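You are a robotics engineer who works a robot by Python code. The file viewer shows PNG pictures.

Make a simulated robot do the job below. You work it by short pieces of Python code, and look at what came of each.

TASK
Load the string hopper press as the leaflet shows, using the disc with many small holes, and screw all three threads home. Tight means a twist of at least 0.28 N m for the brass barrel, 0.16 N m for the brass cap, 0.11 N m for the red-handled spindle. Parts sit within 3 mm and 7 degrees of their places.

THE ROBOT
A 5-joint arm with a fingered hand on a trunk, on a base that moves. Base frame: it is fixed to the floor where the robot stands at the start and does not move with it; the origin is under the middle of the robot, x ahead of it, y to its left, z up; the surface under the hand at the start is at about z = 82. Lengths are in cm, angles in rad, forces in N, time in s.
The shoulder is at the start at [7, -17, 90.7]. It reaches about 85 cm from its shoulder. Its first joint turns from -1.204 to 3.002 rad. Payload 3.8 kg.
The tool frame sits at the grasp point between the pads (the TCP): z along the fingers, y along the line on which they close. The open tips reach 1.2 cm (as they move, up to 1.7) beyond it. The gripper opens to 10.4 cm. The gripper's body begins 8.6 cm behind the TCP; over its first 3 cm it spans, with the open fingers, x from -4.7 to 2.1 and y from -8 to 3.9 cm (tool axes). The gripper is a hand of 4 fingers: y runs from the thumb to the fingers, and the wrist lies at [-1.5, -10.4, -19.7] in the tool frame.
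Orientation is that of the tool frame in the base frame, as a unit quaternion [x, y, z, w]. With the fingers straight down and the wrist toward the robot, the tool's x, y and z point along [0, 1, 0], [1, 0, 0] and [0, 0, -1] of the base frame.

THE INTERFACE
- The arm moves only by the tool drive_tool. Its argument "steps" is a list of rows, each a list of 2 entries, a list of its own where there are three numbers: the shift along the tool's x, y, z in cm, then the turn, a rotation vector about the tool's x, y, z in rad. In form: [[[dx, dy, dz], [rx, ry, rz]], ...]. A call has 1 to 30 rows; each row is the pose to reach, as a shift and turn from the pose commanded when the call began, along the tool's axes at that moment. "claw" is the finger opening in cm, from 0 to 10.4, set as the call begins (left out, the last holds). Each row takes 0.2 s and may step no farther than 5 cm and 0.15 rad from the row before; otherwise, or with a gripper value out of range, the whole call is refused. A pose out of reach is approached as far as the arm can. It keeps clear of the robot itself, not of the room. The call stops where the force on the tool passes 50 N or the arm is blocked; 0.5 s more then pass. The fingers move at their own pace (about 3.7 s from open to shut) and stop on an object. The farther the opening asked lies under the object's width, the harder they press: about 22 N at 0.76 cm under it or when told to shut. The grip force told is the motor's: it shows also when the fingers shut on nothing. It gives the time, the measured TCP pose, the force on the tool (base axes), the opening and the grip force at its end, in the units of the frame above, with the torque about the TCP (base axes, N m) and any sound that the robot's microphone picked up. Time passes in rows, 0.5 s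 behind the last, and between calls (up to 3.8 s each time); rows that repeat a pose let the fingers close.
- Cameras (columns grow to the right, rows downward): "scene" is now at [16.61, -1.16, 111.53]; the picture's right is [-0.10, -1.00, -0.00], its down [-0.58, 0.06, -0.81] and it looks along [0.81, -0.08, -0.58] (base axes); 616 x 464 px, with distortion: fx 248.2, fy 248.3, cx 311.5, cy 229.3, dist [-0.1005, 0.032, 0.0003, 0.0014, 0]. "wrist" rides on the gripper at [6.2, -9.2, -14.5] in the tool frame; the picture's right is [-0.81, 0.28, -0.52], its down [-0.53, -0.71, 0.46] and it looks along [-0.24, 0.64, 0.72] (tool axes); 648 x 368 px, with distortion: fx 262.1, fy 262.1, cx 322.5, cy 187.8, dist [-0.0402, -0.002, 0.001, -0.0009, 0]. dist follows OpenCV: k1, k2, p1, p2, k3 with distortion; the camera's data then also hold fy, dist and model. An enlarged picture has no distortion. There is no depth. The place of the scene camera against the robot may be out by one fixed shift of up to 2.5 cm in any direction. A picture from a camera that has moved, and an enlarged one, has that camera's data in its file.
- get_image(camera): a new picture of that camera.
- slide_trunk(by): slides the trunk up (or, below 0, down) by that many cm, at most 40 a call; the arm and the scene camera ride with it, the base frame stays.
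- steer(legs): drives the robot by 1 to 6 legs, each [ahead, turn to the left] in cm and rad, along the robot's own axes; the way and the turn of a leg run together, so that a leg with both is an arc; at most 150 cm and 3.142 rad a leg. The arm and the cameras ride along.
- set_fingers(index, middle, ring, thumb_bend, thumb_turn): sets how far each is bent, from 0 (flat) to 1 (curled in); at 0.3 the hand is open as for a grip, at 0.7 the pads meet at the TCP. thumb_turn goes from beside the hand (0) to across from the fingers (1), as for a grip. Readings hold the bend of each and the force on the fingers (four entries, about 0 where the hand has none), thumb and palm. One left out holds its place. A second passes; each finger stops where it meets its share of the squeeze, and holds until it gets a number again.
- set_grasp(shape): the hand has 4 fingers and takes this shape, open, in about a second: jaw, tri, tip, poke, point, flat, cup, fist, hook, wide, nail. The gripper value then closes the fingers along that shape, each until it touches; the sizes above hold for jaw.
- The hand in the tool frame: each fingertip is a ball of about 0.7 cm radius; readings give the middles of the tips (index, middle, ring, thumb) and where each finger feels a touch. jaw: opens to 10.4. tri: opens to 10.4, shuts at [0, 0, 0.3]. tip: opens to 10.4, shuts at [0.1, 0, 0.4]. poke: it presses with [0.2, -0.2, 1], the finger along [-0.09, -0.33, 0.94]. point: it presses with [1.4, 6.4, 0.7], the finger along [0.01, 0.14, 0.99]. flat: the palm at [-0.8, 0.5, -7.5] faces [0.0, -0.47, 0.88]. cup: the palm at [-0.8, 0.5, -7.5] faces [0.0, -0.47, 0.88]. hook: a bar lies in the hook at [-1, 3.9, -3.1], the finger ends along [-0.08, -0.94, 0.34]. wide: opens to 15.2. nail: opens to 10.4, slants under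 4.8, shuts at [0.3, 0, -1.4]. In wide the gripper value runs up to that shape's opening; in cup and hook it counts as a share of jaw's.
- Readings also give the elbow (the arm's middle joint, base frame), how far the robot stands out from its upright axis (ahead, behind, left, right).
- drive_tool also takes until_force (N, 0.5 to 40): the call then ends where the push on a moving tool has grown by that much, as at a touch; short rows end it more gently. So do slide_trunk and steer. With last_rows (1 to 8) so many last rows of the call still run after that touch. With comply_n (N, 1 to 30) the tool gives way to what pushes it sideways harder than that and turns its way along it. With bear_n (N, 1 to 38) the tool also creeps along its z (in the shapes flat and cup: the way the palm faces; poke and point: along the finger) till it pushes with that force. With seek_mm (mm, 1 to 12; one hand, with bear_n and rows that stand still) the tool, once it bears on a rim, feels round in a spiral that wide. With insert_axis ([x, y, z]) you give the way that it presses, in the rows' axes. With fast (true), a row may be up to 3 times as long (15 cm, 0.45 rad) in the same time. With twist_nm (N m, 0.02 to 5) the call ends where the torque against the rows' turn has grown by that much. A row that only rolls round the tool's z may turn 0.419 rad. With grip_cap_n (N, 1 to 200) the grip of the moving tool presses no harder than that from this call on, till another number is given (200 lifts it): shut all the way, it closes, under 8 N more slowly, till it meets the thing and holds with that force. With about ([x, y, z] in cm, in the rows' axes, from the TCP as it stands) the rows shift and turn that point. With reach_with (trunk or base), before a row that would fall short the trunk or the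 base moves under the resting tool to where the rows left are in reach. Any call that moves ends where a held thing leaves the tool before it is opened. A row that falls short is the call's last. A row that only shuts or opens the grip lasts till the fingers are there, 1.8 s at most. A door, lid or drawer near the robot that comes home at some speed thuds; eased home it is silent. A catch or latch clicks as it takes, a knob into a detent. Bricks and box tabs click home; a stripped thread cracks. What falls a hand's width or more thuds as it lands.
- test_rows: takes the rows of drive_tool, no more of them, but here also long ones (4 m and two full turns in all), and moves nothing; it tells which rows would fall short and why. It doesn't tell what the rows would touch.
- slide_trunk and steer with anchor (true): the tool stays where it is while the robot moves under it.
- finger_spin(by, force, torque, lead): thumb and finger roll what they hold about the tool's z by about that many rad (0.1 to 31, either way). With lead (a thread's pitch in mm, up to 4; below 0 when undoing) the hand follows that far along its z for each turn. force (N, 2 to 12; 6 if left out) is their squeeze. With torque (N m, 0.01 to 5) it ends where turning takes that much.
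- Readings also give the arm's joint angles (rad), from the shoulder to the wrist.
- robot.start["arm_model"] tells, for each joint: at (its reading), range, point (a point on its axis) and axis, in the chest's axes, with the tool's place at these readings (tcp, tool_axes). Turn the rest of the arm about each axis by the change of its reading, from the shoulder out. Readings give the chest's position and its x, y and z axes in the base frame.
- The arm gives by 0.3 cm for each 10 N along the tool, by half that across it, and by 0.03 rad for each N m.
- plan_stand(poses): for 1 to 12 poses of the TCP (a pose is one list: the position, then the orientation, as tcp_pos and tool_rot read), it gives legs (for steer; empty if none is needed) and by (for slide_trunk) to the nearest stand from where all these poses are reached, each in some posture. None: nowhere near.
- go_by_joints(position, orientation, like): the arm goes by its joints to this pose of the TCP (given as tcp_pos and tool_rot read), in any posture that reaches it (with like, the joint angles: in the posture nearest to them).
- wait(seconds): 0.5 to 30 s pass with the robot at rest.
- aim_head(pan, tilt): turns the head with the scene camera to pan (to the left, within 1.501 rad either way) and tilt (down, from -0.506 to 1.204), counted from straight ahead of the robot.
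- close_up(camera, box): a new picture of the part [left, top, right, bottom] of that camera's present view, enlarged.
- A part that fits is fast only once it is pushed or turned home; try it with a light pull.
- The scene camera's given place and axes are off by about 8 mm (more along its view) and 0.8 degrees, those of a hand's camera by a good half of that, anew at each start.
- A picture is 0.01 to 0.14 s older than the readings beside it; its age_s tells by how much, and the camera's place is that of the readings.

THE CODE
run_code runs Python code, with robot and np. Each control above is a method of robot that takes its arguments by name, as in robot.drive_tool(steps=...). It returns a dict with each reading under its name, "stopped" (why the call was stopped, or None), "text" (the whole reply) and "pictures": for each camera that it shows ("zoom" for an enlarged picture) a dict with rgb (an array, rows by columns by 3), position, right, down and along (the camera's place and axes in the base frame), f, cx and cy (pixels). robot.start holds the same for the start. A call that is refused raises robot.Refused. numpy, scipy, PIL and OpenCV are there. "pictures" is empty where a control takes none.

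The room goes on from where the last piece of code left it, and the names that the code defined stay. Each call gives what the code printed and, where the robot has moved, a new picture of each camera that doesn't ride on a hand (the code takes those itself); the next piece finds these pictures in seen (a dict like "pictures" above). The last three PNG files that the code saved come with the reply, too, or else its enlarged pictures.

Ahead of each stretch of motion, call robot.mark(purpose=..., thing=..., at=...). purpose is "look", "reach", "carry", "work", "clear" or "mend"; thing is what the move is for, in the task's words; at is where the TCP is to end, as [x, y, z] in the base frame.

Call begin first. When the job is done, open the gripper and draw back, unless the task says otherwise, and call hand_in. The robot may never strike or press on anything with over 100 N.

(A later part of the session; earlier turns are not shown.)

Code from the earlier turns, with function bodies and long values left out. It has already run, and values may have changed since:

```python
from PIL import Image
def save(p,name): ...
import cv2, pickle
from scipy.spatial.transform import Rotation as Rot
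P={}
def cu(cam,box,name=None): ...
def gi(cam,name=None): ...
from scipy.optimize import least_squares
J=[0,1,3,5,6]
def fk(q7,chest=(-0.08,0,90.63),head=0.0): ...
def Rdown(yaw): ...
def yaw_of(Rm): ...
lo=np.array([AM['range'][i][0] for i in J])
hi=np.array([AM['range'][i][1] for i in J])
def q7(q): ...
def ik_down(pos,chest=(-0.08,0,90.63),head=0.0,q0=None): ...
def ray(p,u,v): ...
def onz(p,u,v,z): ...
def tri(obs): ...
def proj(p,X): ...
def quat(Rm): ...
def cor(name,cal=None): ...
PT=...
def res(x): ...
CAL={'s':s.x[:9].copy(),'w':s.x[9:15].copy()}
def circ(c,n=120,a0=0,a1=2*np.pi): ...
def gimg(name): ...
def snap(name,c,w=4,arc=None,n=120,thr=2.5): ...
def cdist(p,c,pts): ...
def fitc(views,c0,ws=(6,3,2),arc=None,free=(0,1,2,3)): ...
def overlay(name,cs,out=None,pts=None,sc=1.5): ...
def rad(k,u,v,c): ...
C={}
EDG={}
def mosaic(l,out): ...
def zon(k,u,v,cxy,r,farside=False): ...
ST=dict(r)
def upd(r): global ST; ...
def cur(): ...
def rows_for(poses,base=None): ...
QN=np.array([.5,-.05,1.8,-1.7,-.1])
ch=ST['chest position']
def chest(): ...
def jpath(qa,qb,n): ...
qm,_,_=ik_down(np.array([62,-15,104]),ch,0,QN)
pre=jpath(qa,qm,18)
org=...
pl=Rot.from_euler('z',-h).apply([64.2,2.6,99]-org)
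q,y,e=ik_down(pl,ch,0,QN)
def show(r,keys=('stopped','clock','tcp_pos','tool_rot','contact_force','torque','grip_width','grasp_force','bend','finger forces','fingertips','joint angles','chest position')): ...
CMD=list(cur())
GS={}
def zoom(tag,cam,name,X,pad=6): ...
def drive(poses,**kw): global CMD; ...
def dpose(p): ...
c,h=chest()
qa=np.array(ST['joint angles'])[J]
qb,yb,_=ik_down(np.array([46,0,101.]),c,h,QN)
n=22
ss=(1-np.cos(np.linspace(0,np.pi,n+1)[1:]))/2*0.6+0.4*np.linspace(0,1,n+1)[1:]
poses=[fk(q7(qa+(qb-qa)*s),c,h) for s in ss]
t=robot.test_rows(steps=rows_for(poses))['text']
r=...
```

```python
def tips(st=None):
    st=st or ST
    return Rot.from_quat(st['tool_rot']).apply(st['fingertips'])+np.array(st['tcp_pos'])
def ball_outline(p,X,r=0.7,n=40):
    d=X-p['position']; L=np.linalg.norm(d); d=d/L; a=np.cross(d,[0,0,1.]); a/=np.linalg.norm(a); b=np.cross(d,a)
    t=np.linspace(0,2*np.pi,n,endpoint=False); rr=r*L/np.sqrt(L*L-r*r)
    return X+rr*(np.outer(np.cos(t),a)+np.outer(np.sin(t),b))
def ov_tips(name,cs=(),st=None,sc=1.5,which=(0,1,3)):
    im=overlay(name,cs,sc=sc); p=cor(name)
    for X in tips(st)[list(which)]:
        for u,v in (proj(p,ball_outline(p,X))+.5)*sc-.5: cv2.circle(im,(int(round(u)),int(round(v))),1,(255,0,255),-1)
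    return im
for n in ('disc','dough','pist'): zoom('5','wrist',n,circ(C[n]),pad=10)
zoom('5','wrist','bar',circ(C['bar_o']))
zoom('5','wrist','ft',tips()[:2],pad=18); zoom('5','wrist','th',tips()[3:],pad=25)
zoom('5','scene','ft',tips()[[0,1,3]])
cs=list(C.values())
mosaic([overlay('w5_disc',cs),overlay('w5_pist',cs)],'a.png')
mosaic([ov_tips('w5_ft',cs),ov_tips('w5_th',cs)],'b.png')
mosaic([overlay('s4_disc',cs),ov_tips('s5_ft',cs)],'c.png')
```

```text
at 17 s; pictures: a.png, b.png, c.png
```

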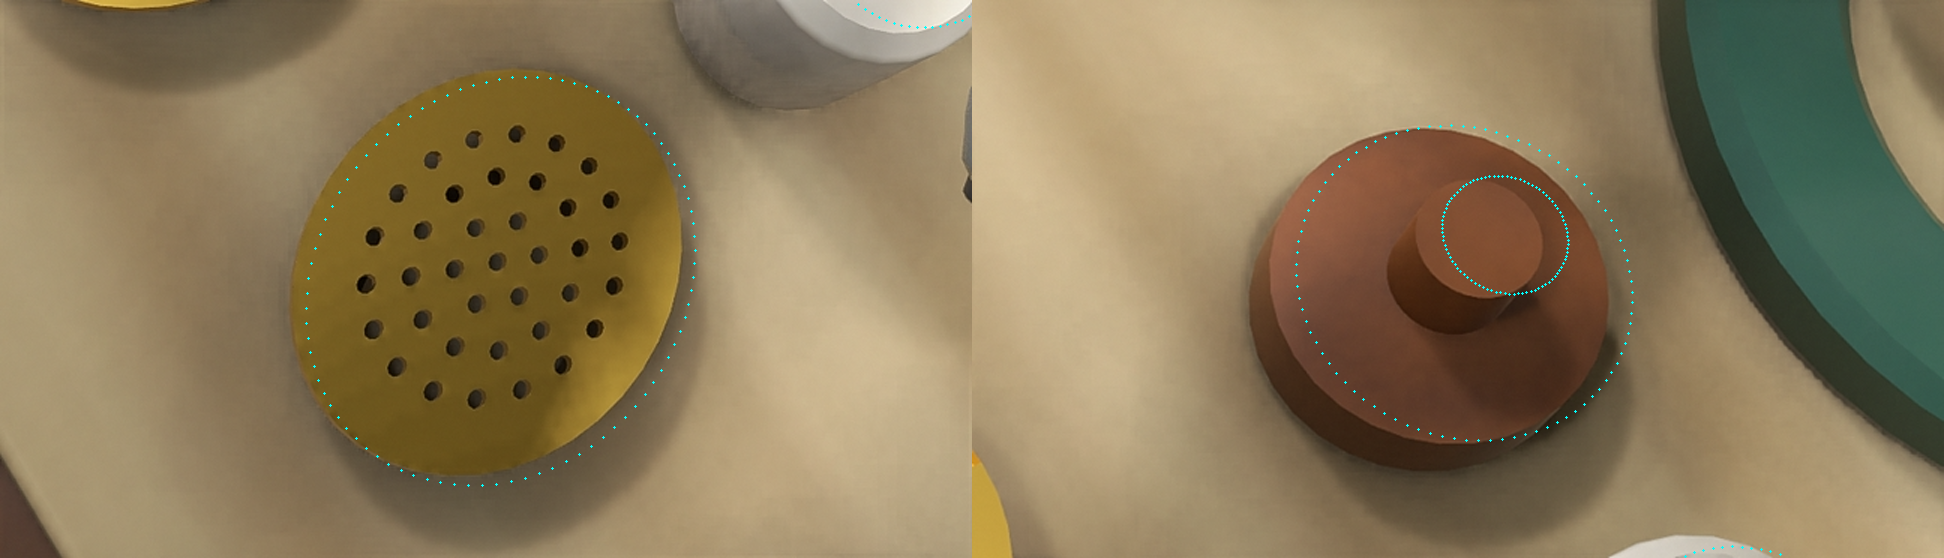

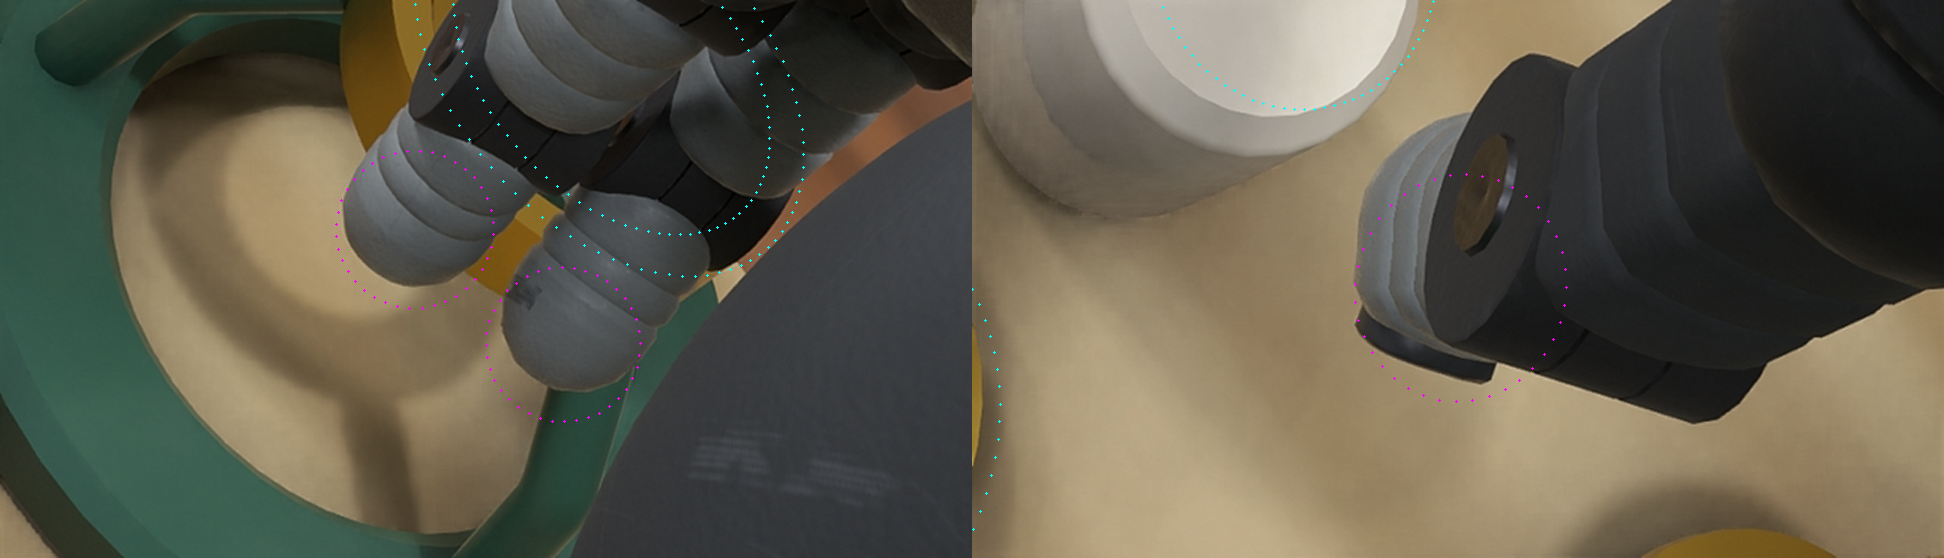

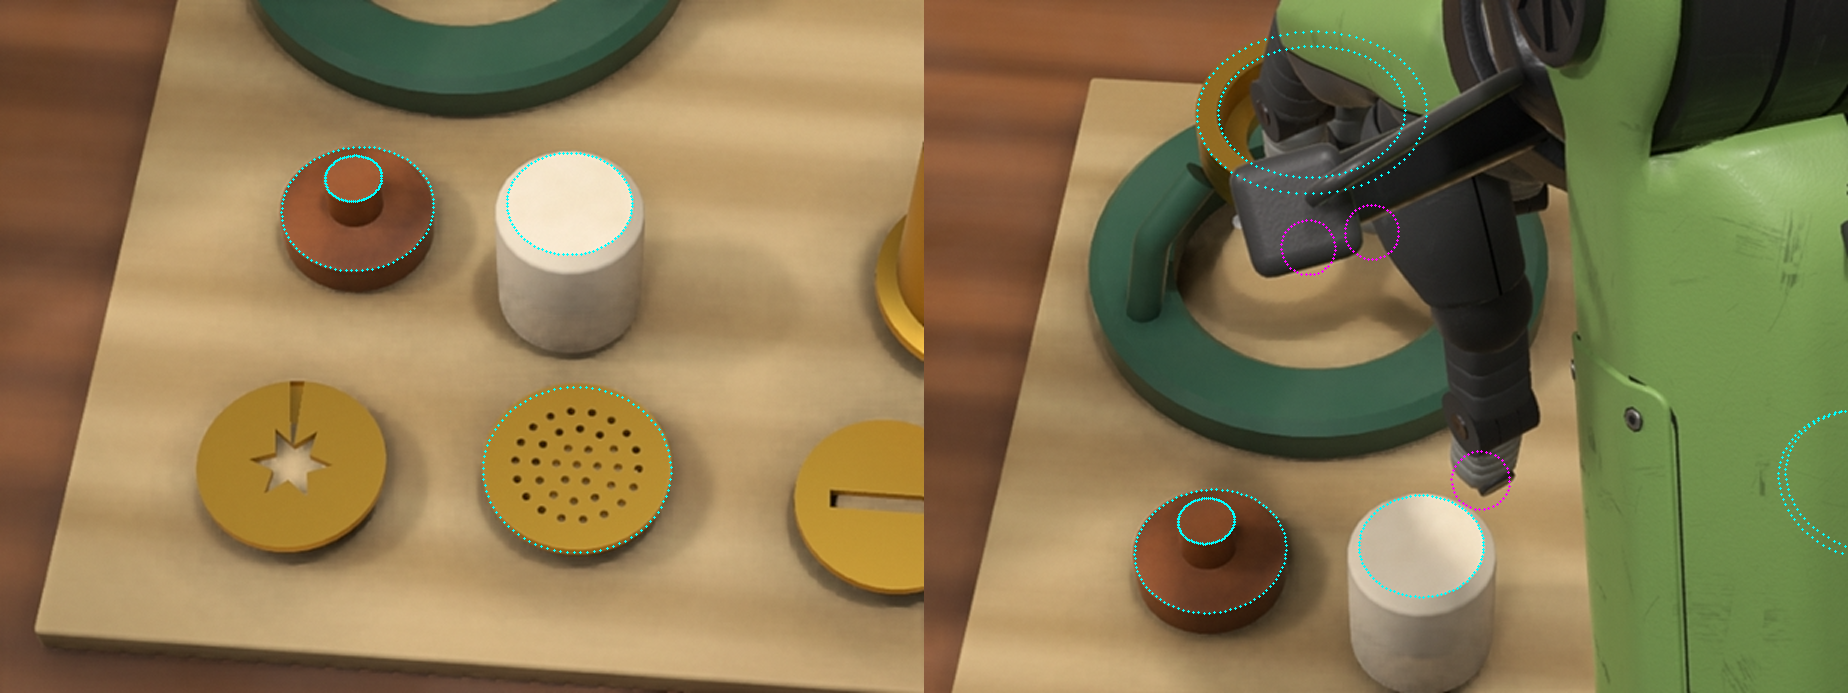

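```python
def line(pa,pb,n,ease=True):
    s=np.linspace(0,1,n+1)[1:]
    if ease: s=0.6*(1-np.cos(np.pi*s))/2+0.4*s
    return [dpose(np.array(pa)+(np.array(pb)-np.array(pa))*k) for k in s]
r=upd(robot.set_grasp(shape='tip')); show(r,('grip_width','bend','fingertips'))
robot.mark(purpose='reach',thing='disc with many small holes',at=[41.4,-0.3,85.2])
r=drive(line(CMD[0],[41.3,-0.3,90.0],8),claw=7.0); show(r)
gi('wrist','w6')
for n in ('disc','dough','pist'): zoom('6','wrist',n,circ(C[n]),pad=10)
zoom('6','wrist','ft',tips()[:1],pad=18); zoom('6','wrist','th',tips()[3:],pad=25)
zoom('6','scene','ft',tips()[[0,3]])
mosaic([overlay('w6_disc',cs),ov_tips('w6_ft',cs,which=(0,3))],'a.png')
mosaic([ov_tips('w6_th',cs,which=(0,3)),ov_tips('s6_ft',cs,which=(0,3))],'b.png')
```

```text
grip_width: 9.38; bend: [0.31, 0.9, 0.95, 0.33, 0.97]; fingertips: [[0.02, 5.81, 0.12], [-0.93, -0.4, -4.2], [-2.5, -0.69, -5.52], [0.0, -5.95, 0.27]]
err [-0.09 -0.1   0.  ] [ 0.004 -0.001 -0.001]
stopped: None; clock: 20.1; tcp_pos: [41.21, -0.4, 90.0]; tool_rot: [0.547, 0.837, 0.002, -0.001]; contact_force: [0.6, 0.3, -0.2]; torque: [0.02, -0.04, 0.02]; grip_width: 6.92; grasp_force: 0.0; bend: [0.43, 0.93, 0.95, 0.44, 1.0]; finger forces: [0.0, 0.0, 0.1, 0.0, 0.0, 0.1]; fingertips: [[0.02, 4.18, 0.34], [-0.92, -0.38, -4.62], [-2.46, -0.67, -5.59], [-0.03, -4.29, 0.29]]; joint angles: [0.031, -0.115, 0.0, 2.232, 0.0, -1.623, -0.185]; chest position: [-5.0, -0.46, 127.72]
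  + joints allow a turn about the tool's z of : [0.0, 0.0]
at 20 s; pictures: scene, w6.png, a.png, b.png
```

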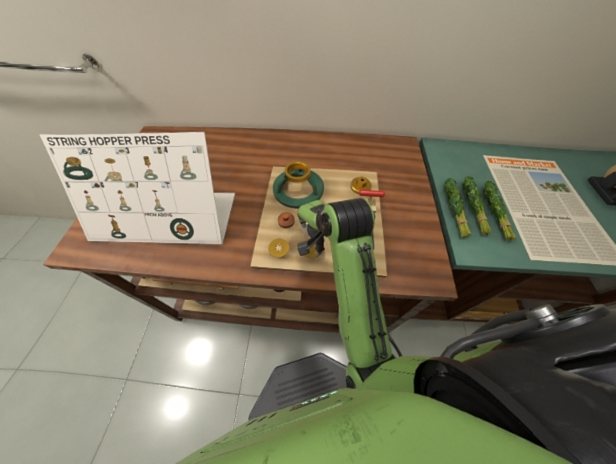

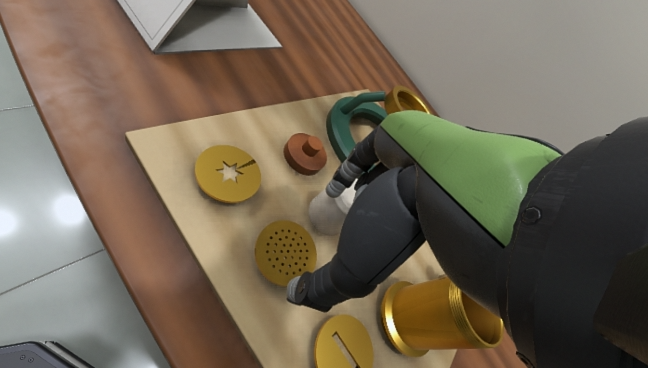

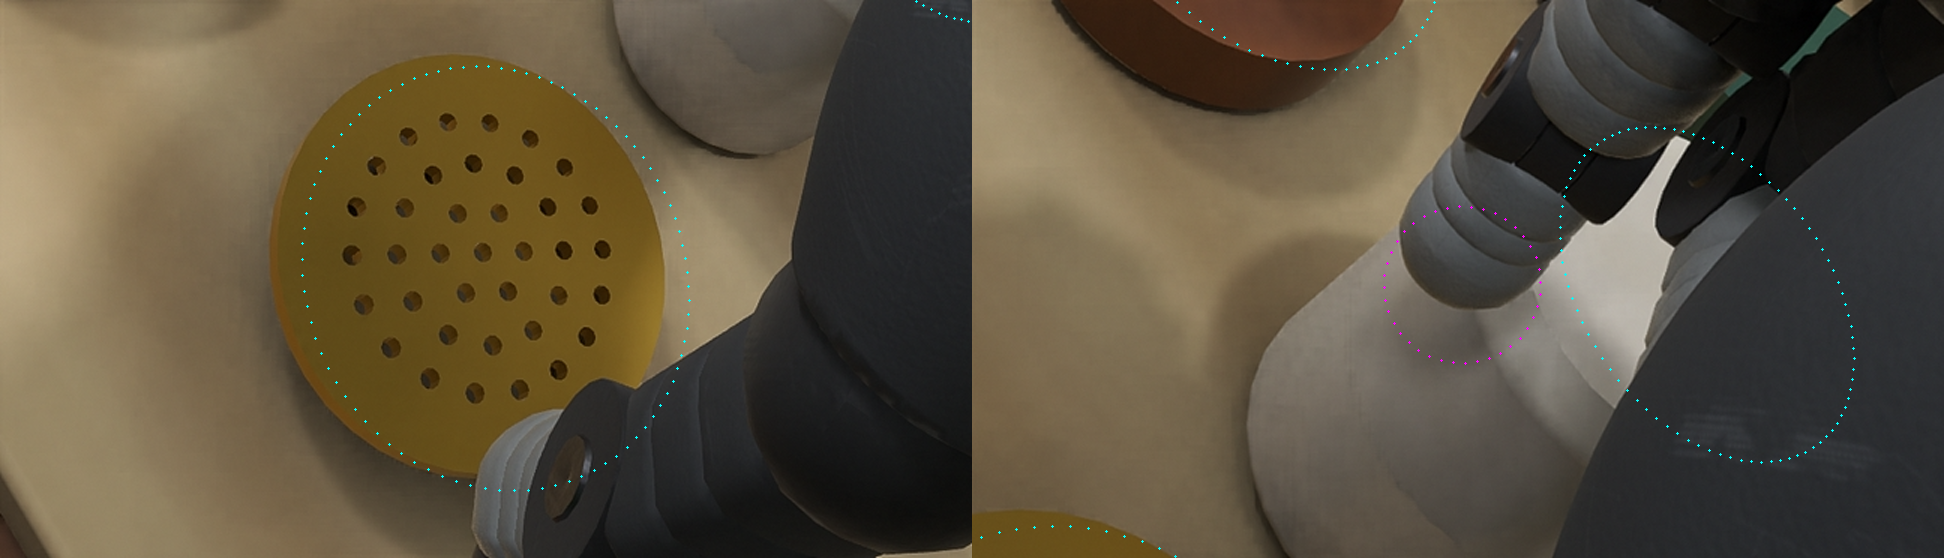

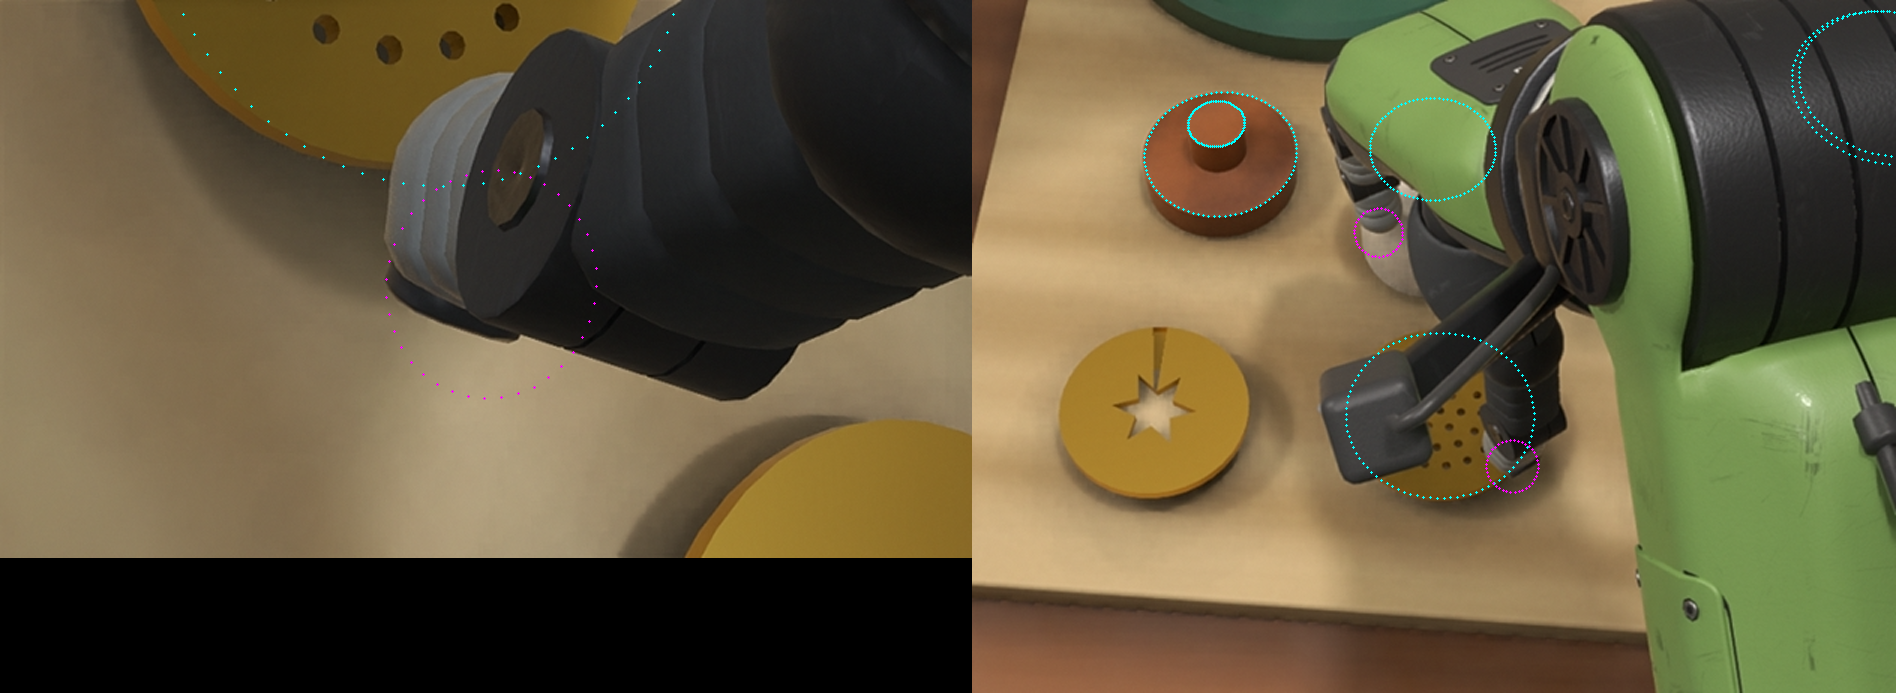

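```python
GS['0']=robot.start
for tag in '0456':
    st=GS[tag]; Rm=Rot.from_quat(st['tool_rot']).as_matrix(); p=P['w'+tag]
    print(tag,Rm.T@(p['position']-np.array(st['tcp_pos'])),Rm.T@p['right'],Rm.T@p['along'],p['age_s'])
def shift_fit(view,n,rng=30,arc=None,c0=None):
    # search an image-plane shift of the circle, then snap
    c=np.array(C[n] if c0 is None else c0,float); p=cor(view); im=gimg(view)
    gx=np.gradient(im,axis=1); gy=np.gradient(im,axis=0)
    uv=proj(p,circ(c,90)); t=np.roll(uv,-1,0)-np.roll(uv,1,0); t/=np.linalg.norm(t,axis=1)[:,None]; nn=np.c_[t[:,1],-t[:,0]]
    best=(-1,0,0); H,W=im.shape[:2]
    for du in range(-rng,rng+1):
        for dv in range(-rng,rng+1):
            u=np.clip(np.round(uv[:,0]+du).astype(int),0,W-1); v=np.clip(np.round(uv[:,1]+dv).astype(int),0,H-1)
            g=np.linalg.norm(gx[v,u]*nn[:,:1]+gy[v,u]*nn[:,1:],axis=1); sc=np.minimum(g,6).sum()
            if sc>best[0]: best=(sc,du,dv)
    u,v=proj(p,c[:3])[0]+best[1:]; c[:3]=onz(p,u,v,c[2])
    c,E,e=fitc([view],c,ws=(4,2,1.5),arc=arc,free=(0,1,2))
    return c,E[view],e
for view,ns in dict(w5_disc=['disc'],w6_disc=['disc'],w5_pist=['pist','knob'],w6_pist=['pist','knob'],w5_dough=['dough'],s4_disc=['disc','pist','knob','dough'],w4_disc=['pist','knob'],s4_stand=['ring_o','ring_i'],w4_stand=['ring_o','ring_i']).items():
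    for n in ns:
        c,E,e=shift_fit(view,n,rng=26 if view[1] in '56' else 8); EDG[n][view]=E; print(view,n,c,len(E),round(e,2))
```

```text
0 [  6.032  -9.171 -14.677] [-0.812  0.274 -0.516] [-0.243  0.645  0.725] 0.029
4 [  6.186  -9.133 -14.53 ] [-0.812  0.274 -0.516] [-0.243  0.644  0.725] 0.04
5 [  6.277  -9.191 -14.524] [-0.81   0.274 -0.519] [-0.246  0.644  0.724] 0.055
6 [  6.33   -8.998 -14.636] [-0.81   0.273 -0.519] [-0.246  0.644  0.724] 0.026
w5_disc disc [41.528 -0.129 84.849  2.812] 115 0.22
w6_disc disc [41.54  -0.028 84.771  2.812] 102 0.21
w5_pist pist [51.265  6.556 84.638  2.459] 117 0.23
w5_pist knob [51.238  6.551 86.278  0.898] 114 0.22
w6_pist pist [51.306  6.662 84.701  2.459] 103 0.24
w6_pist knob [51.288  6.664 86.307  0.898] 118 0.24
w5_dough dough [48.334 -0.227 88.59   1.893] 114 0.25
s4_disc disc [41.426 -0.348 85.455  2.812] 117 0.23
s4_disc pist [51.378  6.391 84.973  2.459] 116 0.22
s4_disc knob [51.334  6.387 86.635  0.898] 120 0.24
s4_disc dough [48.314 -0.392 89.222  1.893] 111 0.22
w4_disc pist [51.299  6.796 85.902  2.459] 108 0.29
w4_disc knob [51.463  6.669 86.202  0.898] 120 0.24
s4_stand ring_o [64.029  2.684 92.009  3.785] 117 0.23
s4_stand ring_i [63.93   2.678 92.112  3.078] 115 0.24
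w4_stand ring_o [64.115  2.931 91.863  3.785] 120 0.13
w4_stand ring_i [64.096  2.938 91.923  3.078] 120 0.02
at 20 s; pictures: none, as the robot has not moved
```

```python
GOFF={}; BASEOFF=np.zeros(3)
def grp(name): return name.split('_')[0]
def cor(name,cal=None,goff=None,boff=None):
    cal=cal or CAL; goff=GOFF if goff is None else goff; boff=BASEOFF if boff is None else boff
    p=P[name]; k=name[0]; g=grp(name)
    c=cal['w' if k=='t' else k]
    M=np.array([p['right'],p['down'],p['along']]).T
    U,_,Vt=np.linalg.svd(M); M=U@Vt
    M2=M@Rot.from_rotvec(c[:3]).as_matrix()
    pos=np.array(p['position'])+M@c[3:6]
    early=g[1:] in('0','1','2','3')
    if k=='s': pos=pos+(c[6:9] if early else Rot.from_euler('z',0.26).apply(c[6:9]))
    if k!='t':
        if g in goff:
            pos=pos+goff[g][:3]; M2=Rot.from_rotvec(goff[g][3:]).as_matrix()@M2
        if early:
            Z=Rot.from_euler('z',boff[2]).as_matrix(); pos=Z@pos+[boff[0],boff[1],0]; M2=Z@M2
    q=dict(p); q.update(position=pos,right=M2[:,0],down=M2[:,1],along=M2[:,2])
    return q
def toolview(name):
    # same wrist picture, camera given in the tool frame
    q=dict(P[name]); a=np.array([-0.2445,0.6443,0.7246]); rt=np.array([-0.811,0.2745,-0.5172]); a/=np.linalg.norm(a); rt-=a*(a@rt); rt/=np.linalg.norm(rt)
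    q.update(position=np.array([6.2,-9.17,-14.53]),right=rt,along=a,down=np.cross(a,rt)); P['t'+name[1:]]=q; return 't'+name[1:]
def pdist(p,c,pts):
    d=p['along']+np.outer((pts[:,0]-p['cx'])/p['f'],p['right'])+np.outer((pts[:,1]-p['cy'])/p['f'],p['down'])
    t=(c[2]-p['position'][2])/d[:,2]; X=p['position']+d*t[:,None]
    return (np.linalg.norm(X[:,:2]-c[:2],axis=1)-c[3])*p['f']/t*0.8
def BA(use):
    global CAL,GOFF,BASEOFF
    views=sorted({v for n in use for v in EDG[n]}); gs=sorted({grp(v) for v in views})
    def unpack(x):
        return {'s':x[:9],'w':x[9:15]},x[15:18],{g:x[18+6*i:24+6*i] for i,g in enumerate(gs)},x[18+6*len(gs):].reshape(-1,4)
    def f(x):
        cal,b,go,cc=unpack(x); cams={v:cor(v,cal,go,b) for v in views}; o=[]
        for n,c in zip(use,cc):
            for v,E in EDG[n].items():
                d=pdist(cams[v],c,E[::2]); d=d/np.sqrt(np.sqrt(1+(d/0.7)**2)); o.append(d/1.2)
        pr=[x[:3]/0.009,x[3:6]/0.6,x[6:9]/1.2,x[9:12]/0.005,x[12:15]/0.3,b/[.2,.2,.005]]+[go[g]/[.07,.07,.07,.0015,.0015,.0015] for g in gs]
        return np.concatenate(o+pr+[EXTRA(cal,dict(zip(use,cc)))])
    x0=np.r_[CAL['s'],CAL['w'],BASEOFF,np.concatenate([GOFF.get(g,np.zeros(6)) for g in gs]),np.concatenate([C[n][:4] for n in use])]
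    s=least_squares(f,x0,x_scale='jac',max_nfev=25)
    CAL,BASEOFF,GOFF,cc=unpack(s.x.copy()); sd=np.sqrt(np.diag(np.linalg.inv(s.jac.T@s.jac)))
    print(CAL,BASEOFF,'sd',sd[9:15],sd[-4:])
    for n,c in zip(use,cc): C[n]=c; print(n,c)
    print({g:GOFF[g] for g in gs})
def EXTRA(cal,cc): return np.zeros(0)
USE=['ring_o','ring_i','disc','dough','knob','pist','bar_i']
BA(USE)
def ov_t(name,st,cs=(),which=(0,3),sc=1.5):
    t=toolview(name); im=overlay(t,cs,sc=sc); p=cor(t)
    for X in np.array(st['fingertips'])[list(which)]:
        for u,v in (proj(p,ball_outline(p,X))+.5)*sc-.5: cv2.circle(im,(int(round(u)),int(round(v))),1,(255,0,255),-1)
    return im
mosaic([ov_t('w5_ft',GS['5'],which=(0,1)),ov_t('w6_ft',GS['6'])],'a.png')
mosaic([ov_t('w0_cap',GS['0']),ov_t('w6_th',GS['6'])],'b.png')
mosaic([ov_tips('s2_hand',st=GS['0'],which=(0,1,2,3)),ov_tips('s6_ft',which=(0,3))],'c.png')
```

```text
{'s': array([ 0.006,  0.006, -0.001, -0.506,  0.277,  0.083,  0.969,  0.315, -1.372]), 'w': array([-0.005,  0.001, -0.006,  0.006,  0.1  , -0.189])} [-0.054  0.218 -0.001] sd [0.002 0.002 0.002 0.268 0.267 0.276] [0.265 0.265 0.299 0.006]
ring_o [63.934  2.966 91.556  3.797]
ring_i [63.934  2.967 91.56   3.091]
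disc [41.51  -0.079 84.468  2.847]
dough [48.262 -0.123 88.569  1.896]
knob [51.187  6.687 86.156  0.901]
pist [51.186  6.686 84.554  2.465]
bar_i [ 47.538 -13.307  92.163   2.63 ]
{'s0': array([-0.   ,  0.011, -0.004, -0.   , -0.   ,  0.   ]), 's1': array([-0.008, -0.01 ,  0.019,  0.   ,  0.   , -0.   ]), 's2': array([ 0.009,  0.021, -0.013, -0.   ,  0.   , -0.   ]), 's3': array([ 0.007, -0.002, -0.013,  0.   , -0.   ,  0.   ]), 's4': array([ 0.   , -0.019,  0.006, -0.   , -0.001, -0.   ]), 'w0': array([-0.02 ,  0.034, -0.05 ,  0.001,  0.001, -0.001]), 'w3': array([ 0.006, -0.027,  0.039, -0.   , -0.   ,  0.   ]), 'w4': array([ 0.003, -0.014, -0.014, -0.001, -0.   ,  0.   ]), 'w5': array([ 0.045,  0.054,  0.035,  0.   , -0.   ,  0.   ]), 'w6': array([-0.042, -0.047, -0.005, -0.   ,  0.   , -0.   ])}
at 20 s; pictures: a.png, b.png, c.png
```

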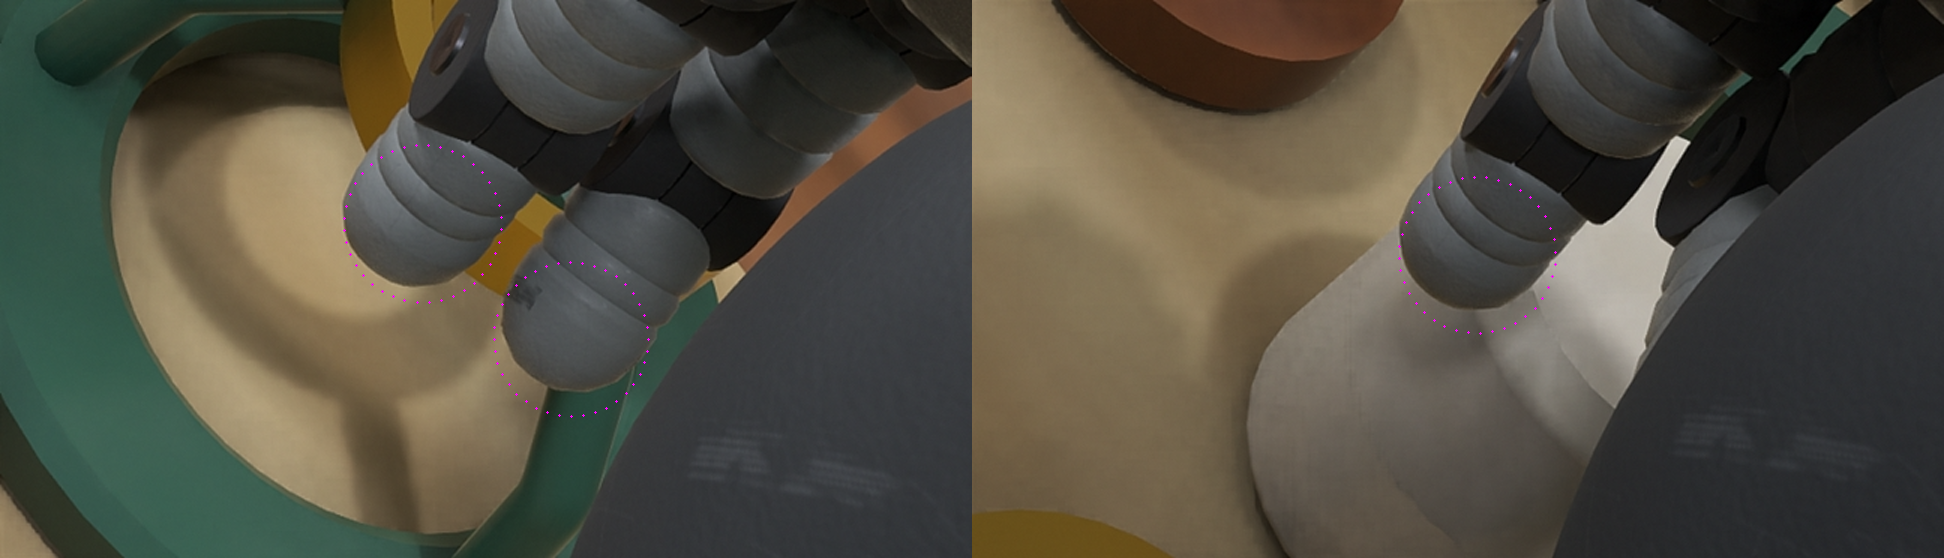

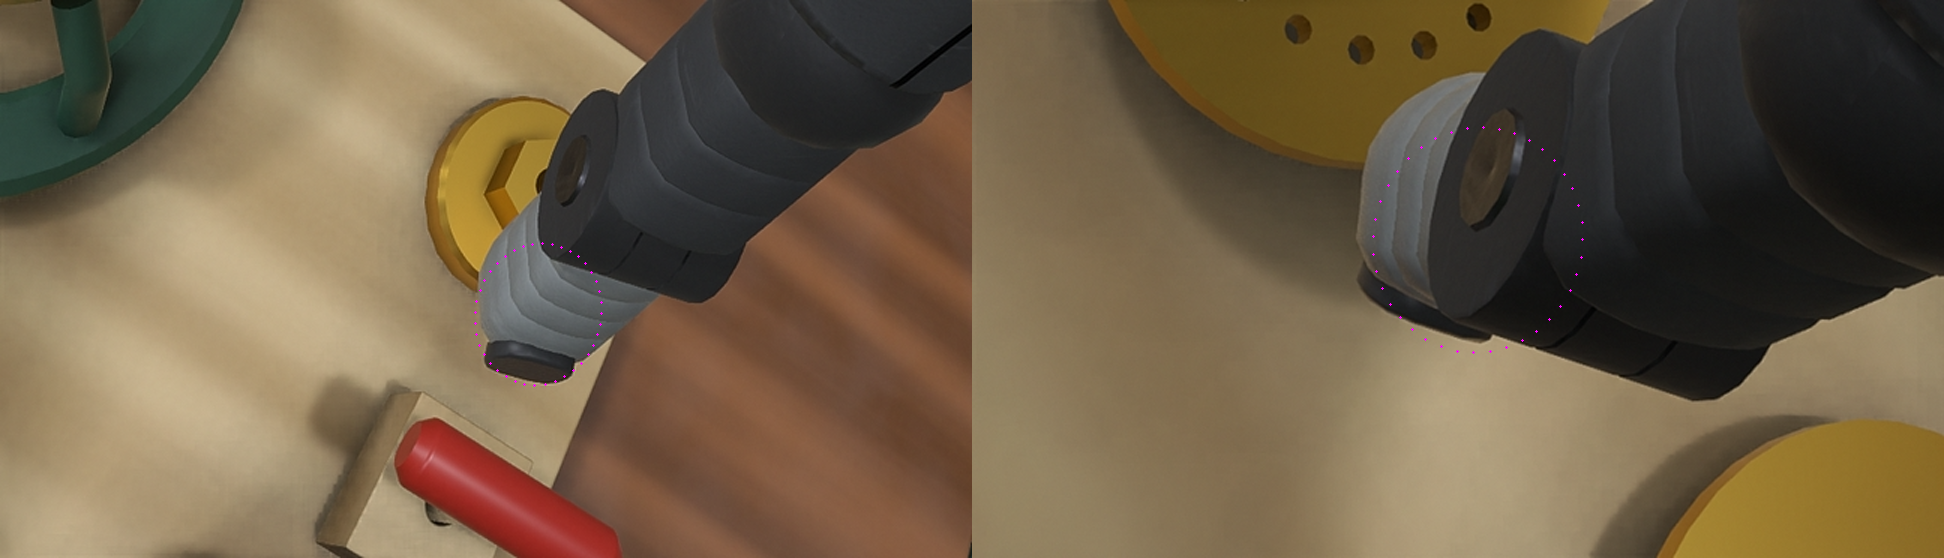

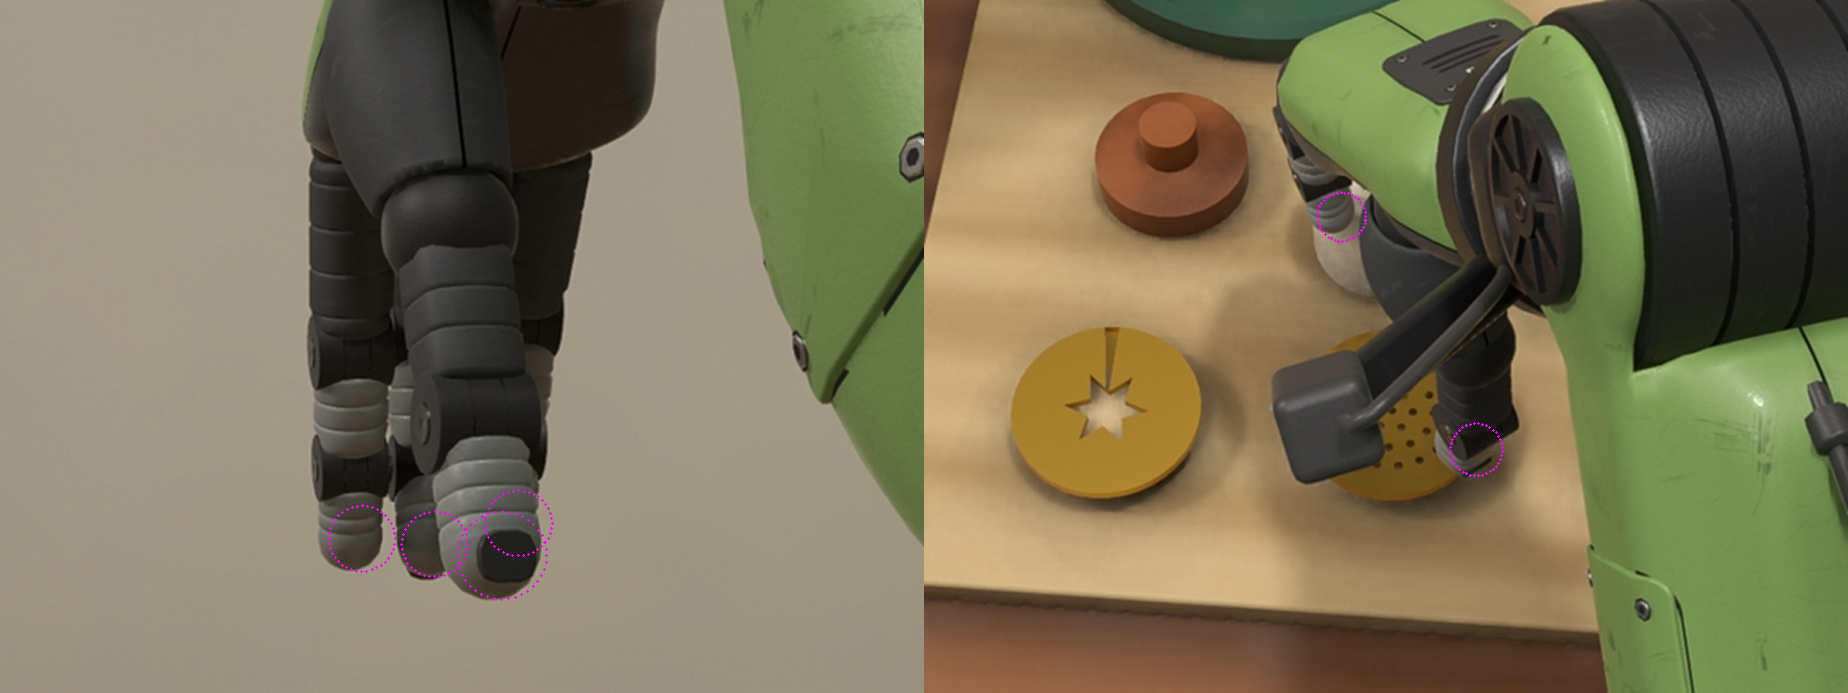

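```python
FT=[('s2_hand',tips(GS['0'])[0],234,358),('s2_hand',tips(GS['0'])[3],327,366),('s6_ft',tips(GS['6'])[0],272,138.5),('s6_ft',tips(GS['6'])[3],361,297),
('t5_ft',GS['5']['fingertips'][0],280,142),('t5_ft',GS['5']['fingertips'][1],386,213),('t6_ft',GS['6']['fingertips'][0],336,159.5),('t0_cap',GS['0']['fingertips'][3],365,195)]
def EXTRA(cal,cc):
    o=[]
    for k,X,u,v in FT:
        p=cor(k,cal); o+=list((proj(p,X)[0]-[u,v])*((np.array(X)-p['position'])@p['along'])/p['f']/0.08)
    return np.array(o)
old=C['ring_o'].copy()
BA(USE); print(EXTRA(CAL,C)*0.08)
print('board z',zon('s0_disc',185,202,C['pist'],C['pist'][3]),tri([(cor(k),u,v) for k,u,v in PT['bfl']])[0],tri([(cor(k),u,v) for k,u,v in PT['bfr']])[0],tri([(cor('w5'),81,220),(cor('w6'),125,131.5),(cor('s4_disc'),23,419)]))
print('disc centre hole',tri([(cor('s0_disc'),411,328),(cor('s3_disc'),311,287),(cor('w5_disc'),331.5,174.3),(cor('w6_disc'),322,168.3)]), 'disc bottom',zon('s0_disc',405,419,C['disc'],C['disc'][3]))
mosaic([overlay('s0_disc',[C['disc']]),overlay('w6_disc',[C['disc']])],'a.png')
```

```text
{'s': array([ 0.006,  0.007, -0.001, -0.484,  0.274,  0.107,  0.76 ,  0.206, -1.422]), 'w': array([-0.006,  0.002, -0.006, -0.036,  0.253, -0.256])} [-0.013  0.206 -0.   ] sd [0.002 0.002 0.002 0.048 0.051 0.096] [0.089 0.063 0.085 0.006]
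ring_o [63.8    2.825 91.499  3.798]
ring_i [63.8    2.826 91.503  3.091]
disc [41.369 -0.216 84.412  2.847]
dough [48.123 -0.26  88.512  1.896]
knob [51.051  6.548 86.097  0.901]
pist [51.051  6.546 84.496  2.466]
bar_i [ 47.395 -13.445  92.109   2.63 ]
{'s0': array([ 0.006,  0.026,  0.001, -0.   , -0.   ,  0.   ]), 's1': array([-0.01 , -0.007,  0.021,  0.   ,  0.   ,  0.   ]), 's2': array([ 0.011,  0.031, -0.015, -0.   ,  0.   ,  0.   ]), 's3': array([ 0.013,  0.015, -0.006,  0.001, -0.   ,  0.   ]), 's4': array([ 0.006,  0.012,  0.01 ,  0.   , -0.001, -0.   ]), 'w0': array([-0.026, -0.002, -0.049,  0.   ,  0.001, -0.001]), 'w3': array([ 0.004, -0.036,  0.043, -0.   , -0.   ,  0.   ]), 'w4': array([ 0.005, -0.011, -0.017, -0.001, -0.   ,  0.001]), 'w5': array([ 0.039,  0.039,  0.027,  0.   , -0.   ,  0.   ]), 'w6': array([-0.049, -0.065, -0.015, -0.   ,  0.001, -0.   ])}
[ 0.057 -0.037  0.005  0.036  0.034  0.084  0.053 -0.069  0.045 -0.072 -0.059  0.007  0.029 -0.029 -0.068  0.02 ]
board z 83.30644155463014 [74.742 11.499 83.043] [ 70.64  -24.082  83.04 ] (array([37.17 , 15.845, 83.175]), [np.float64(0.03736675605563027), np.float64(0.030121580914547103), np.float64(0.008877066415543507)])
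disc centre hole (array([41.376, -0.248, 84.396]), [np.float64(0.03483494581631091), np.float64(0.01692711155744813), np.float64(0.02244360266469143), np.float64(0.019036772193803925)]) disc bottom 84.10897819545741
at 20 s; pictures: a.png
```

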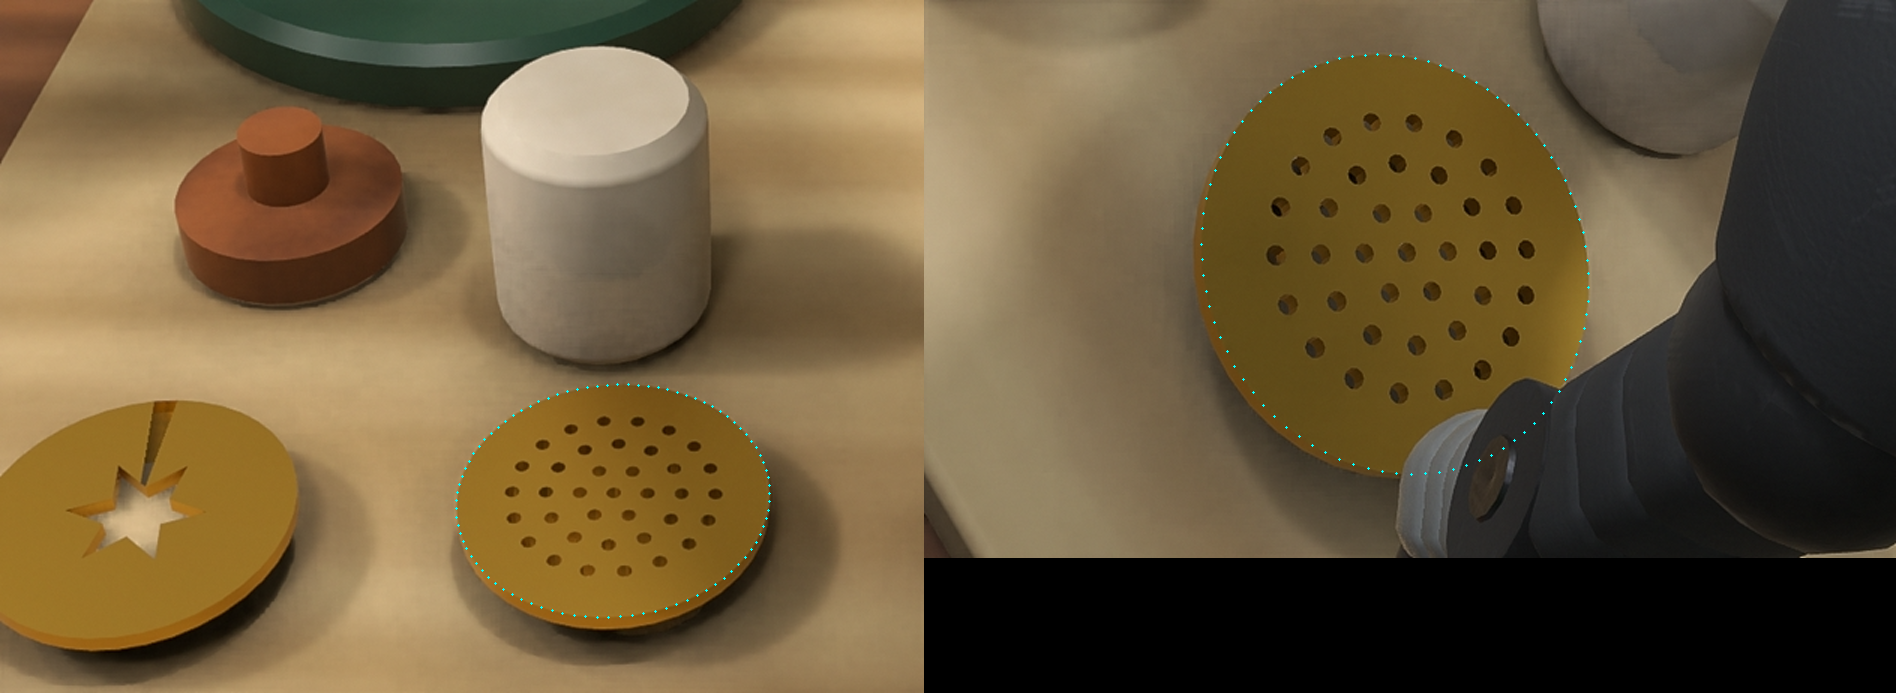

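```python
def onx(p,u,v,x):
    o,d=ray(p,u,v); return o+d*(x-o[0])/d[0]
print('index DIP',onx(cor('t6_ft'),351,43,0.95),'middle PIP',onx(cor('t6_ft'),497,103,0.0),'thumb IP',onx(cor('t6_th'),346,112,1.05))
cu('wrist',[270,100,460,260],'w6_fing')
p,Rm=dpose([41.37,-0.22,84.62]); print('dough in tool',Rm.T@(C['dough'][:3]-p))
print(CMD[0],ST['tcp_pos'],cor('w6')['position']-cur()[1]@cor(toolview('w6'))['position'])
```

```text
index DIP [ 0.95   4.668 -1.074] middle PIP [ 0.     2.688 -3.481] thumb IP [ 1.05  -4.95  -2.223]
dough in tool [-2.647  6.213 -3.892]
[41.268 -0.335 90.   ] [41.21, -0.4, 90.0] [41.266 -0.278 90.092]
at 20 s; pictures: w6_fing.png
```

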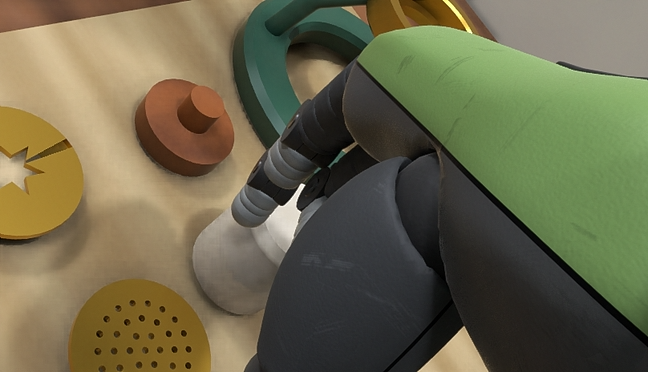

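```python
def gpose(pw,pt=(0,0,0),vt=(0,0,1),q0=None,full=False):
    c,h=chest(); pt=np.array(pt,float); vt=np.array(vt,float)/np.linalg.norm(vt); pw=np.array(pw,float)
    def f(q):
        p,Rm=fk(q7(q),c,h); return np.r_[p+Rm@pt-pw,30*(Rm@vt)[:2]]
    s=least_squares(f,QN if q0 is None else np.clip(q0,lo+1e-4,hi-1e-4),bounds=(lo,hi))
    if np.linalg.norm(s.fun)>0.05: print('IK residual',pw,s.fun,s.x)
    o=fk(q7(s.x),c,h)
    return (o,s.x) if full else o
def ease(n): 
    s=np.linspace(0,1,n+1)[1:]; return 0.6*(1-np.cos(np.pi*s))/2+0.4*s
def vert_now(): return CMD[1].T@[0,0,-1.]
def gpath(way,n,pt=(0,0,0),vt=None,rad=3.0,vfast=1.0):
    # rounded polyline of the tool point pt; vt = tool vector that points down at the end
    pt=np.array(pt,float); W=[CMD[0]+CMD[1]@pt]+[np.array(w,float) for w in way]
    D=[W[0]]
    for a,b,c_ in zip(W[:-2],W[1:-1],W[2:]):
        la,lc=np.linalg.norm(a-b),np.linalg.norm(c_-b); A=b+(a-b)*min(rad/la,.5); B=b+(c_-b)*min(rad/lc,.5)
        D+=[(1-t)**2*A+2*t*(1-t)*b+t*t*B for t in np.linspace(0,1,12)]
    D=np.array(D+[W[-1]]); L=np.r_[0,np.cumsum(np.linalg.norm(np.diff(D,axis=0),axis=1))]
    v0=vert_now(); v1=v0 if vt is None else np.array(vt,float)
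    return [gpose([np.interp(s*L[-1],L,D[:,k]) for k in range(3)],pt,v0+(v1-v0)*min(1,s*vfast)) for s in ease(n)]
PIN=np.array([0,0.02,0.31]); VT=np.array([np.sin(.07),0,np.cos(.07)])
poses=gpath([[41.35,-0.23,84.31]],6,PIN,VT,vfast=2)
print([round(yaw_of(R_),2) for _,R_ in poses],poses[-1][1].T@(C['dough'][:3]-poses[-1][0]))
t=robot.test_rows(steps=rows_for(poses))['text']; print(t)
if t.startswith('every'):
    robot.mark(purpose='reach',thing='disc with many small holes',at=poses[-1][0].tolist())
    r=drive(poses,claw=6.6,until_force=4); show(r)
    gi('wrist','w7'); zoom('7','wrist','disc',circ(C['disc']),pad=22); zoom('7','wrist','pist',circ(C['pist']))
    c,E,e=shift_fit('w7_disc','disc',rng=10); print(c,e); EDG['disc']['w7_disc']=E
    Image.fromarray(ov_t('w7_disc',ST)).save('a.png')
    def intool(name,c,ws=(6,3,2),free=(0,1,2),arc=None):
        p,Rm=cur(); t=toolview(name); pw,pt_=cor(name),cor(t)
        Mw=np.array([pw['right'],pw['down'],pw['along']]).T; Mt=np.array([pt_['right'],pt_['down'],pt_['along']]).T
        return pt_['position']+Mt@Mw.T@(np.array(c[:3])-pw['position'])
    print('disc top centre in tool',intool('w7_disc',c))
```

```text
[np.float64(0.43), np.float64(0.47), np.float64(0.51), np.float64(0.51), np.float64(0.51), np.float64(0.5)] [-3.588  5.934 -3.651]
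every row is in reach
fingertips at the last pose, as now bent (base frame): [[45.0, 1.7, 84.2], [41.3, -1.0, 89.4], [41.7, -2.4, 90.4], [37.6, -2.4, 84.3]]
err [ 0.048 -0.079  0.081] [0.001 0.002 0.002]
stopped: None; clock: 22.8; tcp_pos: [41.37, -0.3, 84.7]; tool_rot: [0.507, 0.861, -0.018, 0.029]; contact_force: [0.4, -0.4, 0.1]; torque: [-0.02, -0.03, -0.01]; grip_width: 6.48; grasp_force: 0.1; bend: [0.44, 0.93, 0.95, 0.45, 1.0]; finger forces: [0.1, 0.1, 0.0, 0.0, 0.1, 0.0]; fingertips: [[-0.02, 3.97, 0.33], [-0.92, -0.38, -4.62], [-2.5, -0.66, -5.53], [-0.05, -4.07, 0.31]]; joint angles: [-0.047, -0.122, 0.0, 2.105, 0.0, -1.419, -0.316]; chest position: [-5.01, -0.47, 127.72]
  + joints allow a turn about the tool's z of : [0.0, 0.0]
[41.465 -0.072 84.361  2.847] 0.2273706802335668
disc top centre in tool [0.01  0.104 0.265]
at 23 s; pictures: scene, w7.png, a.png
```

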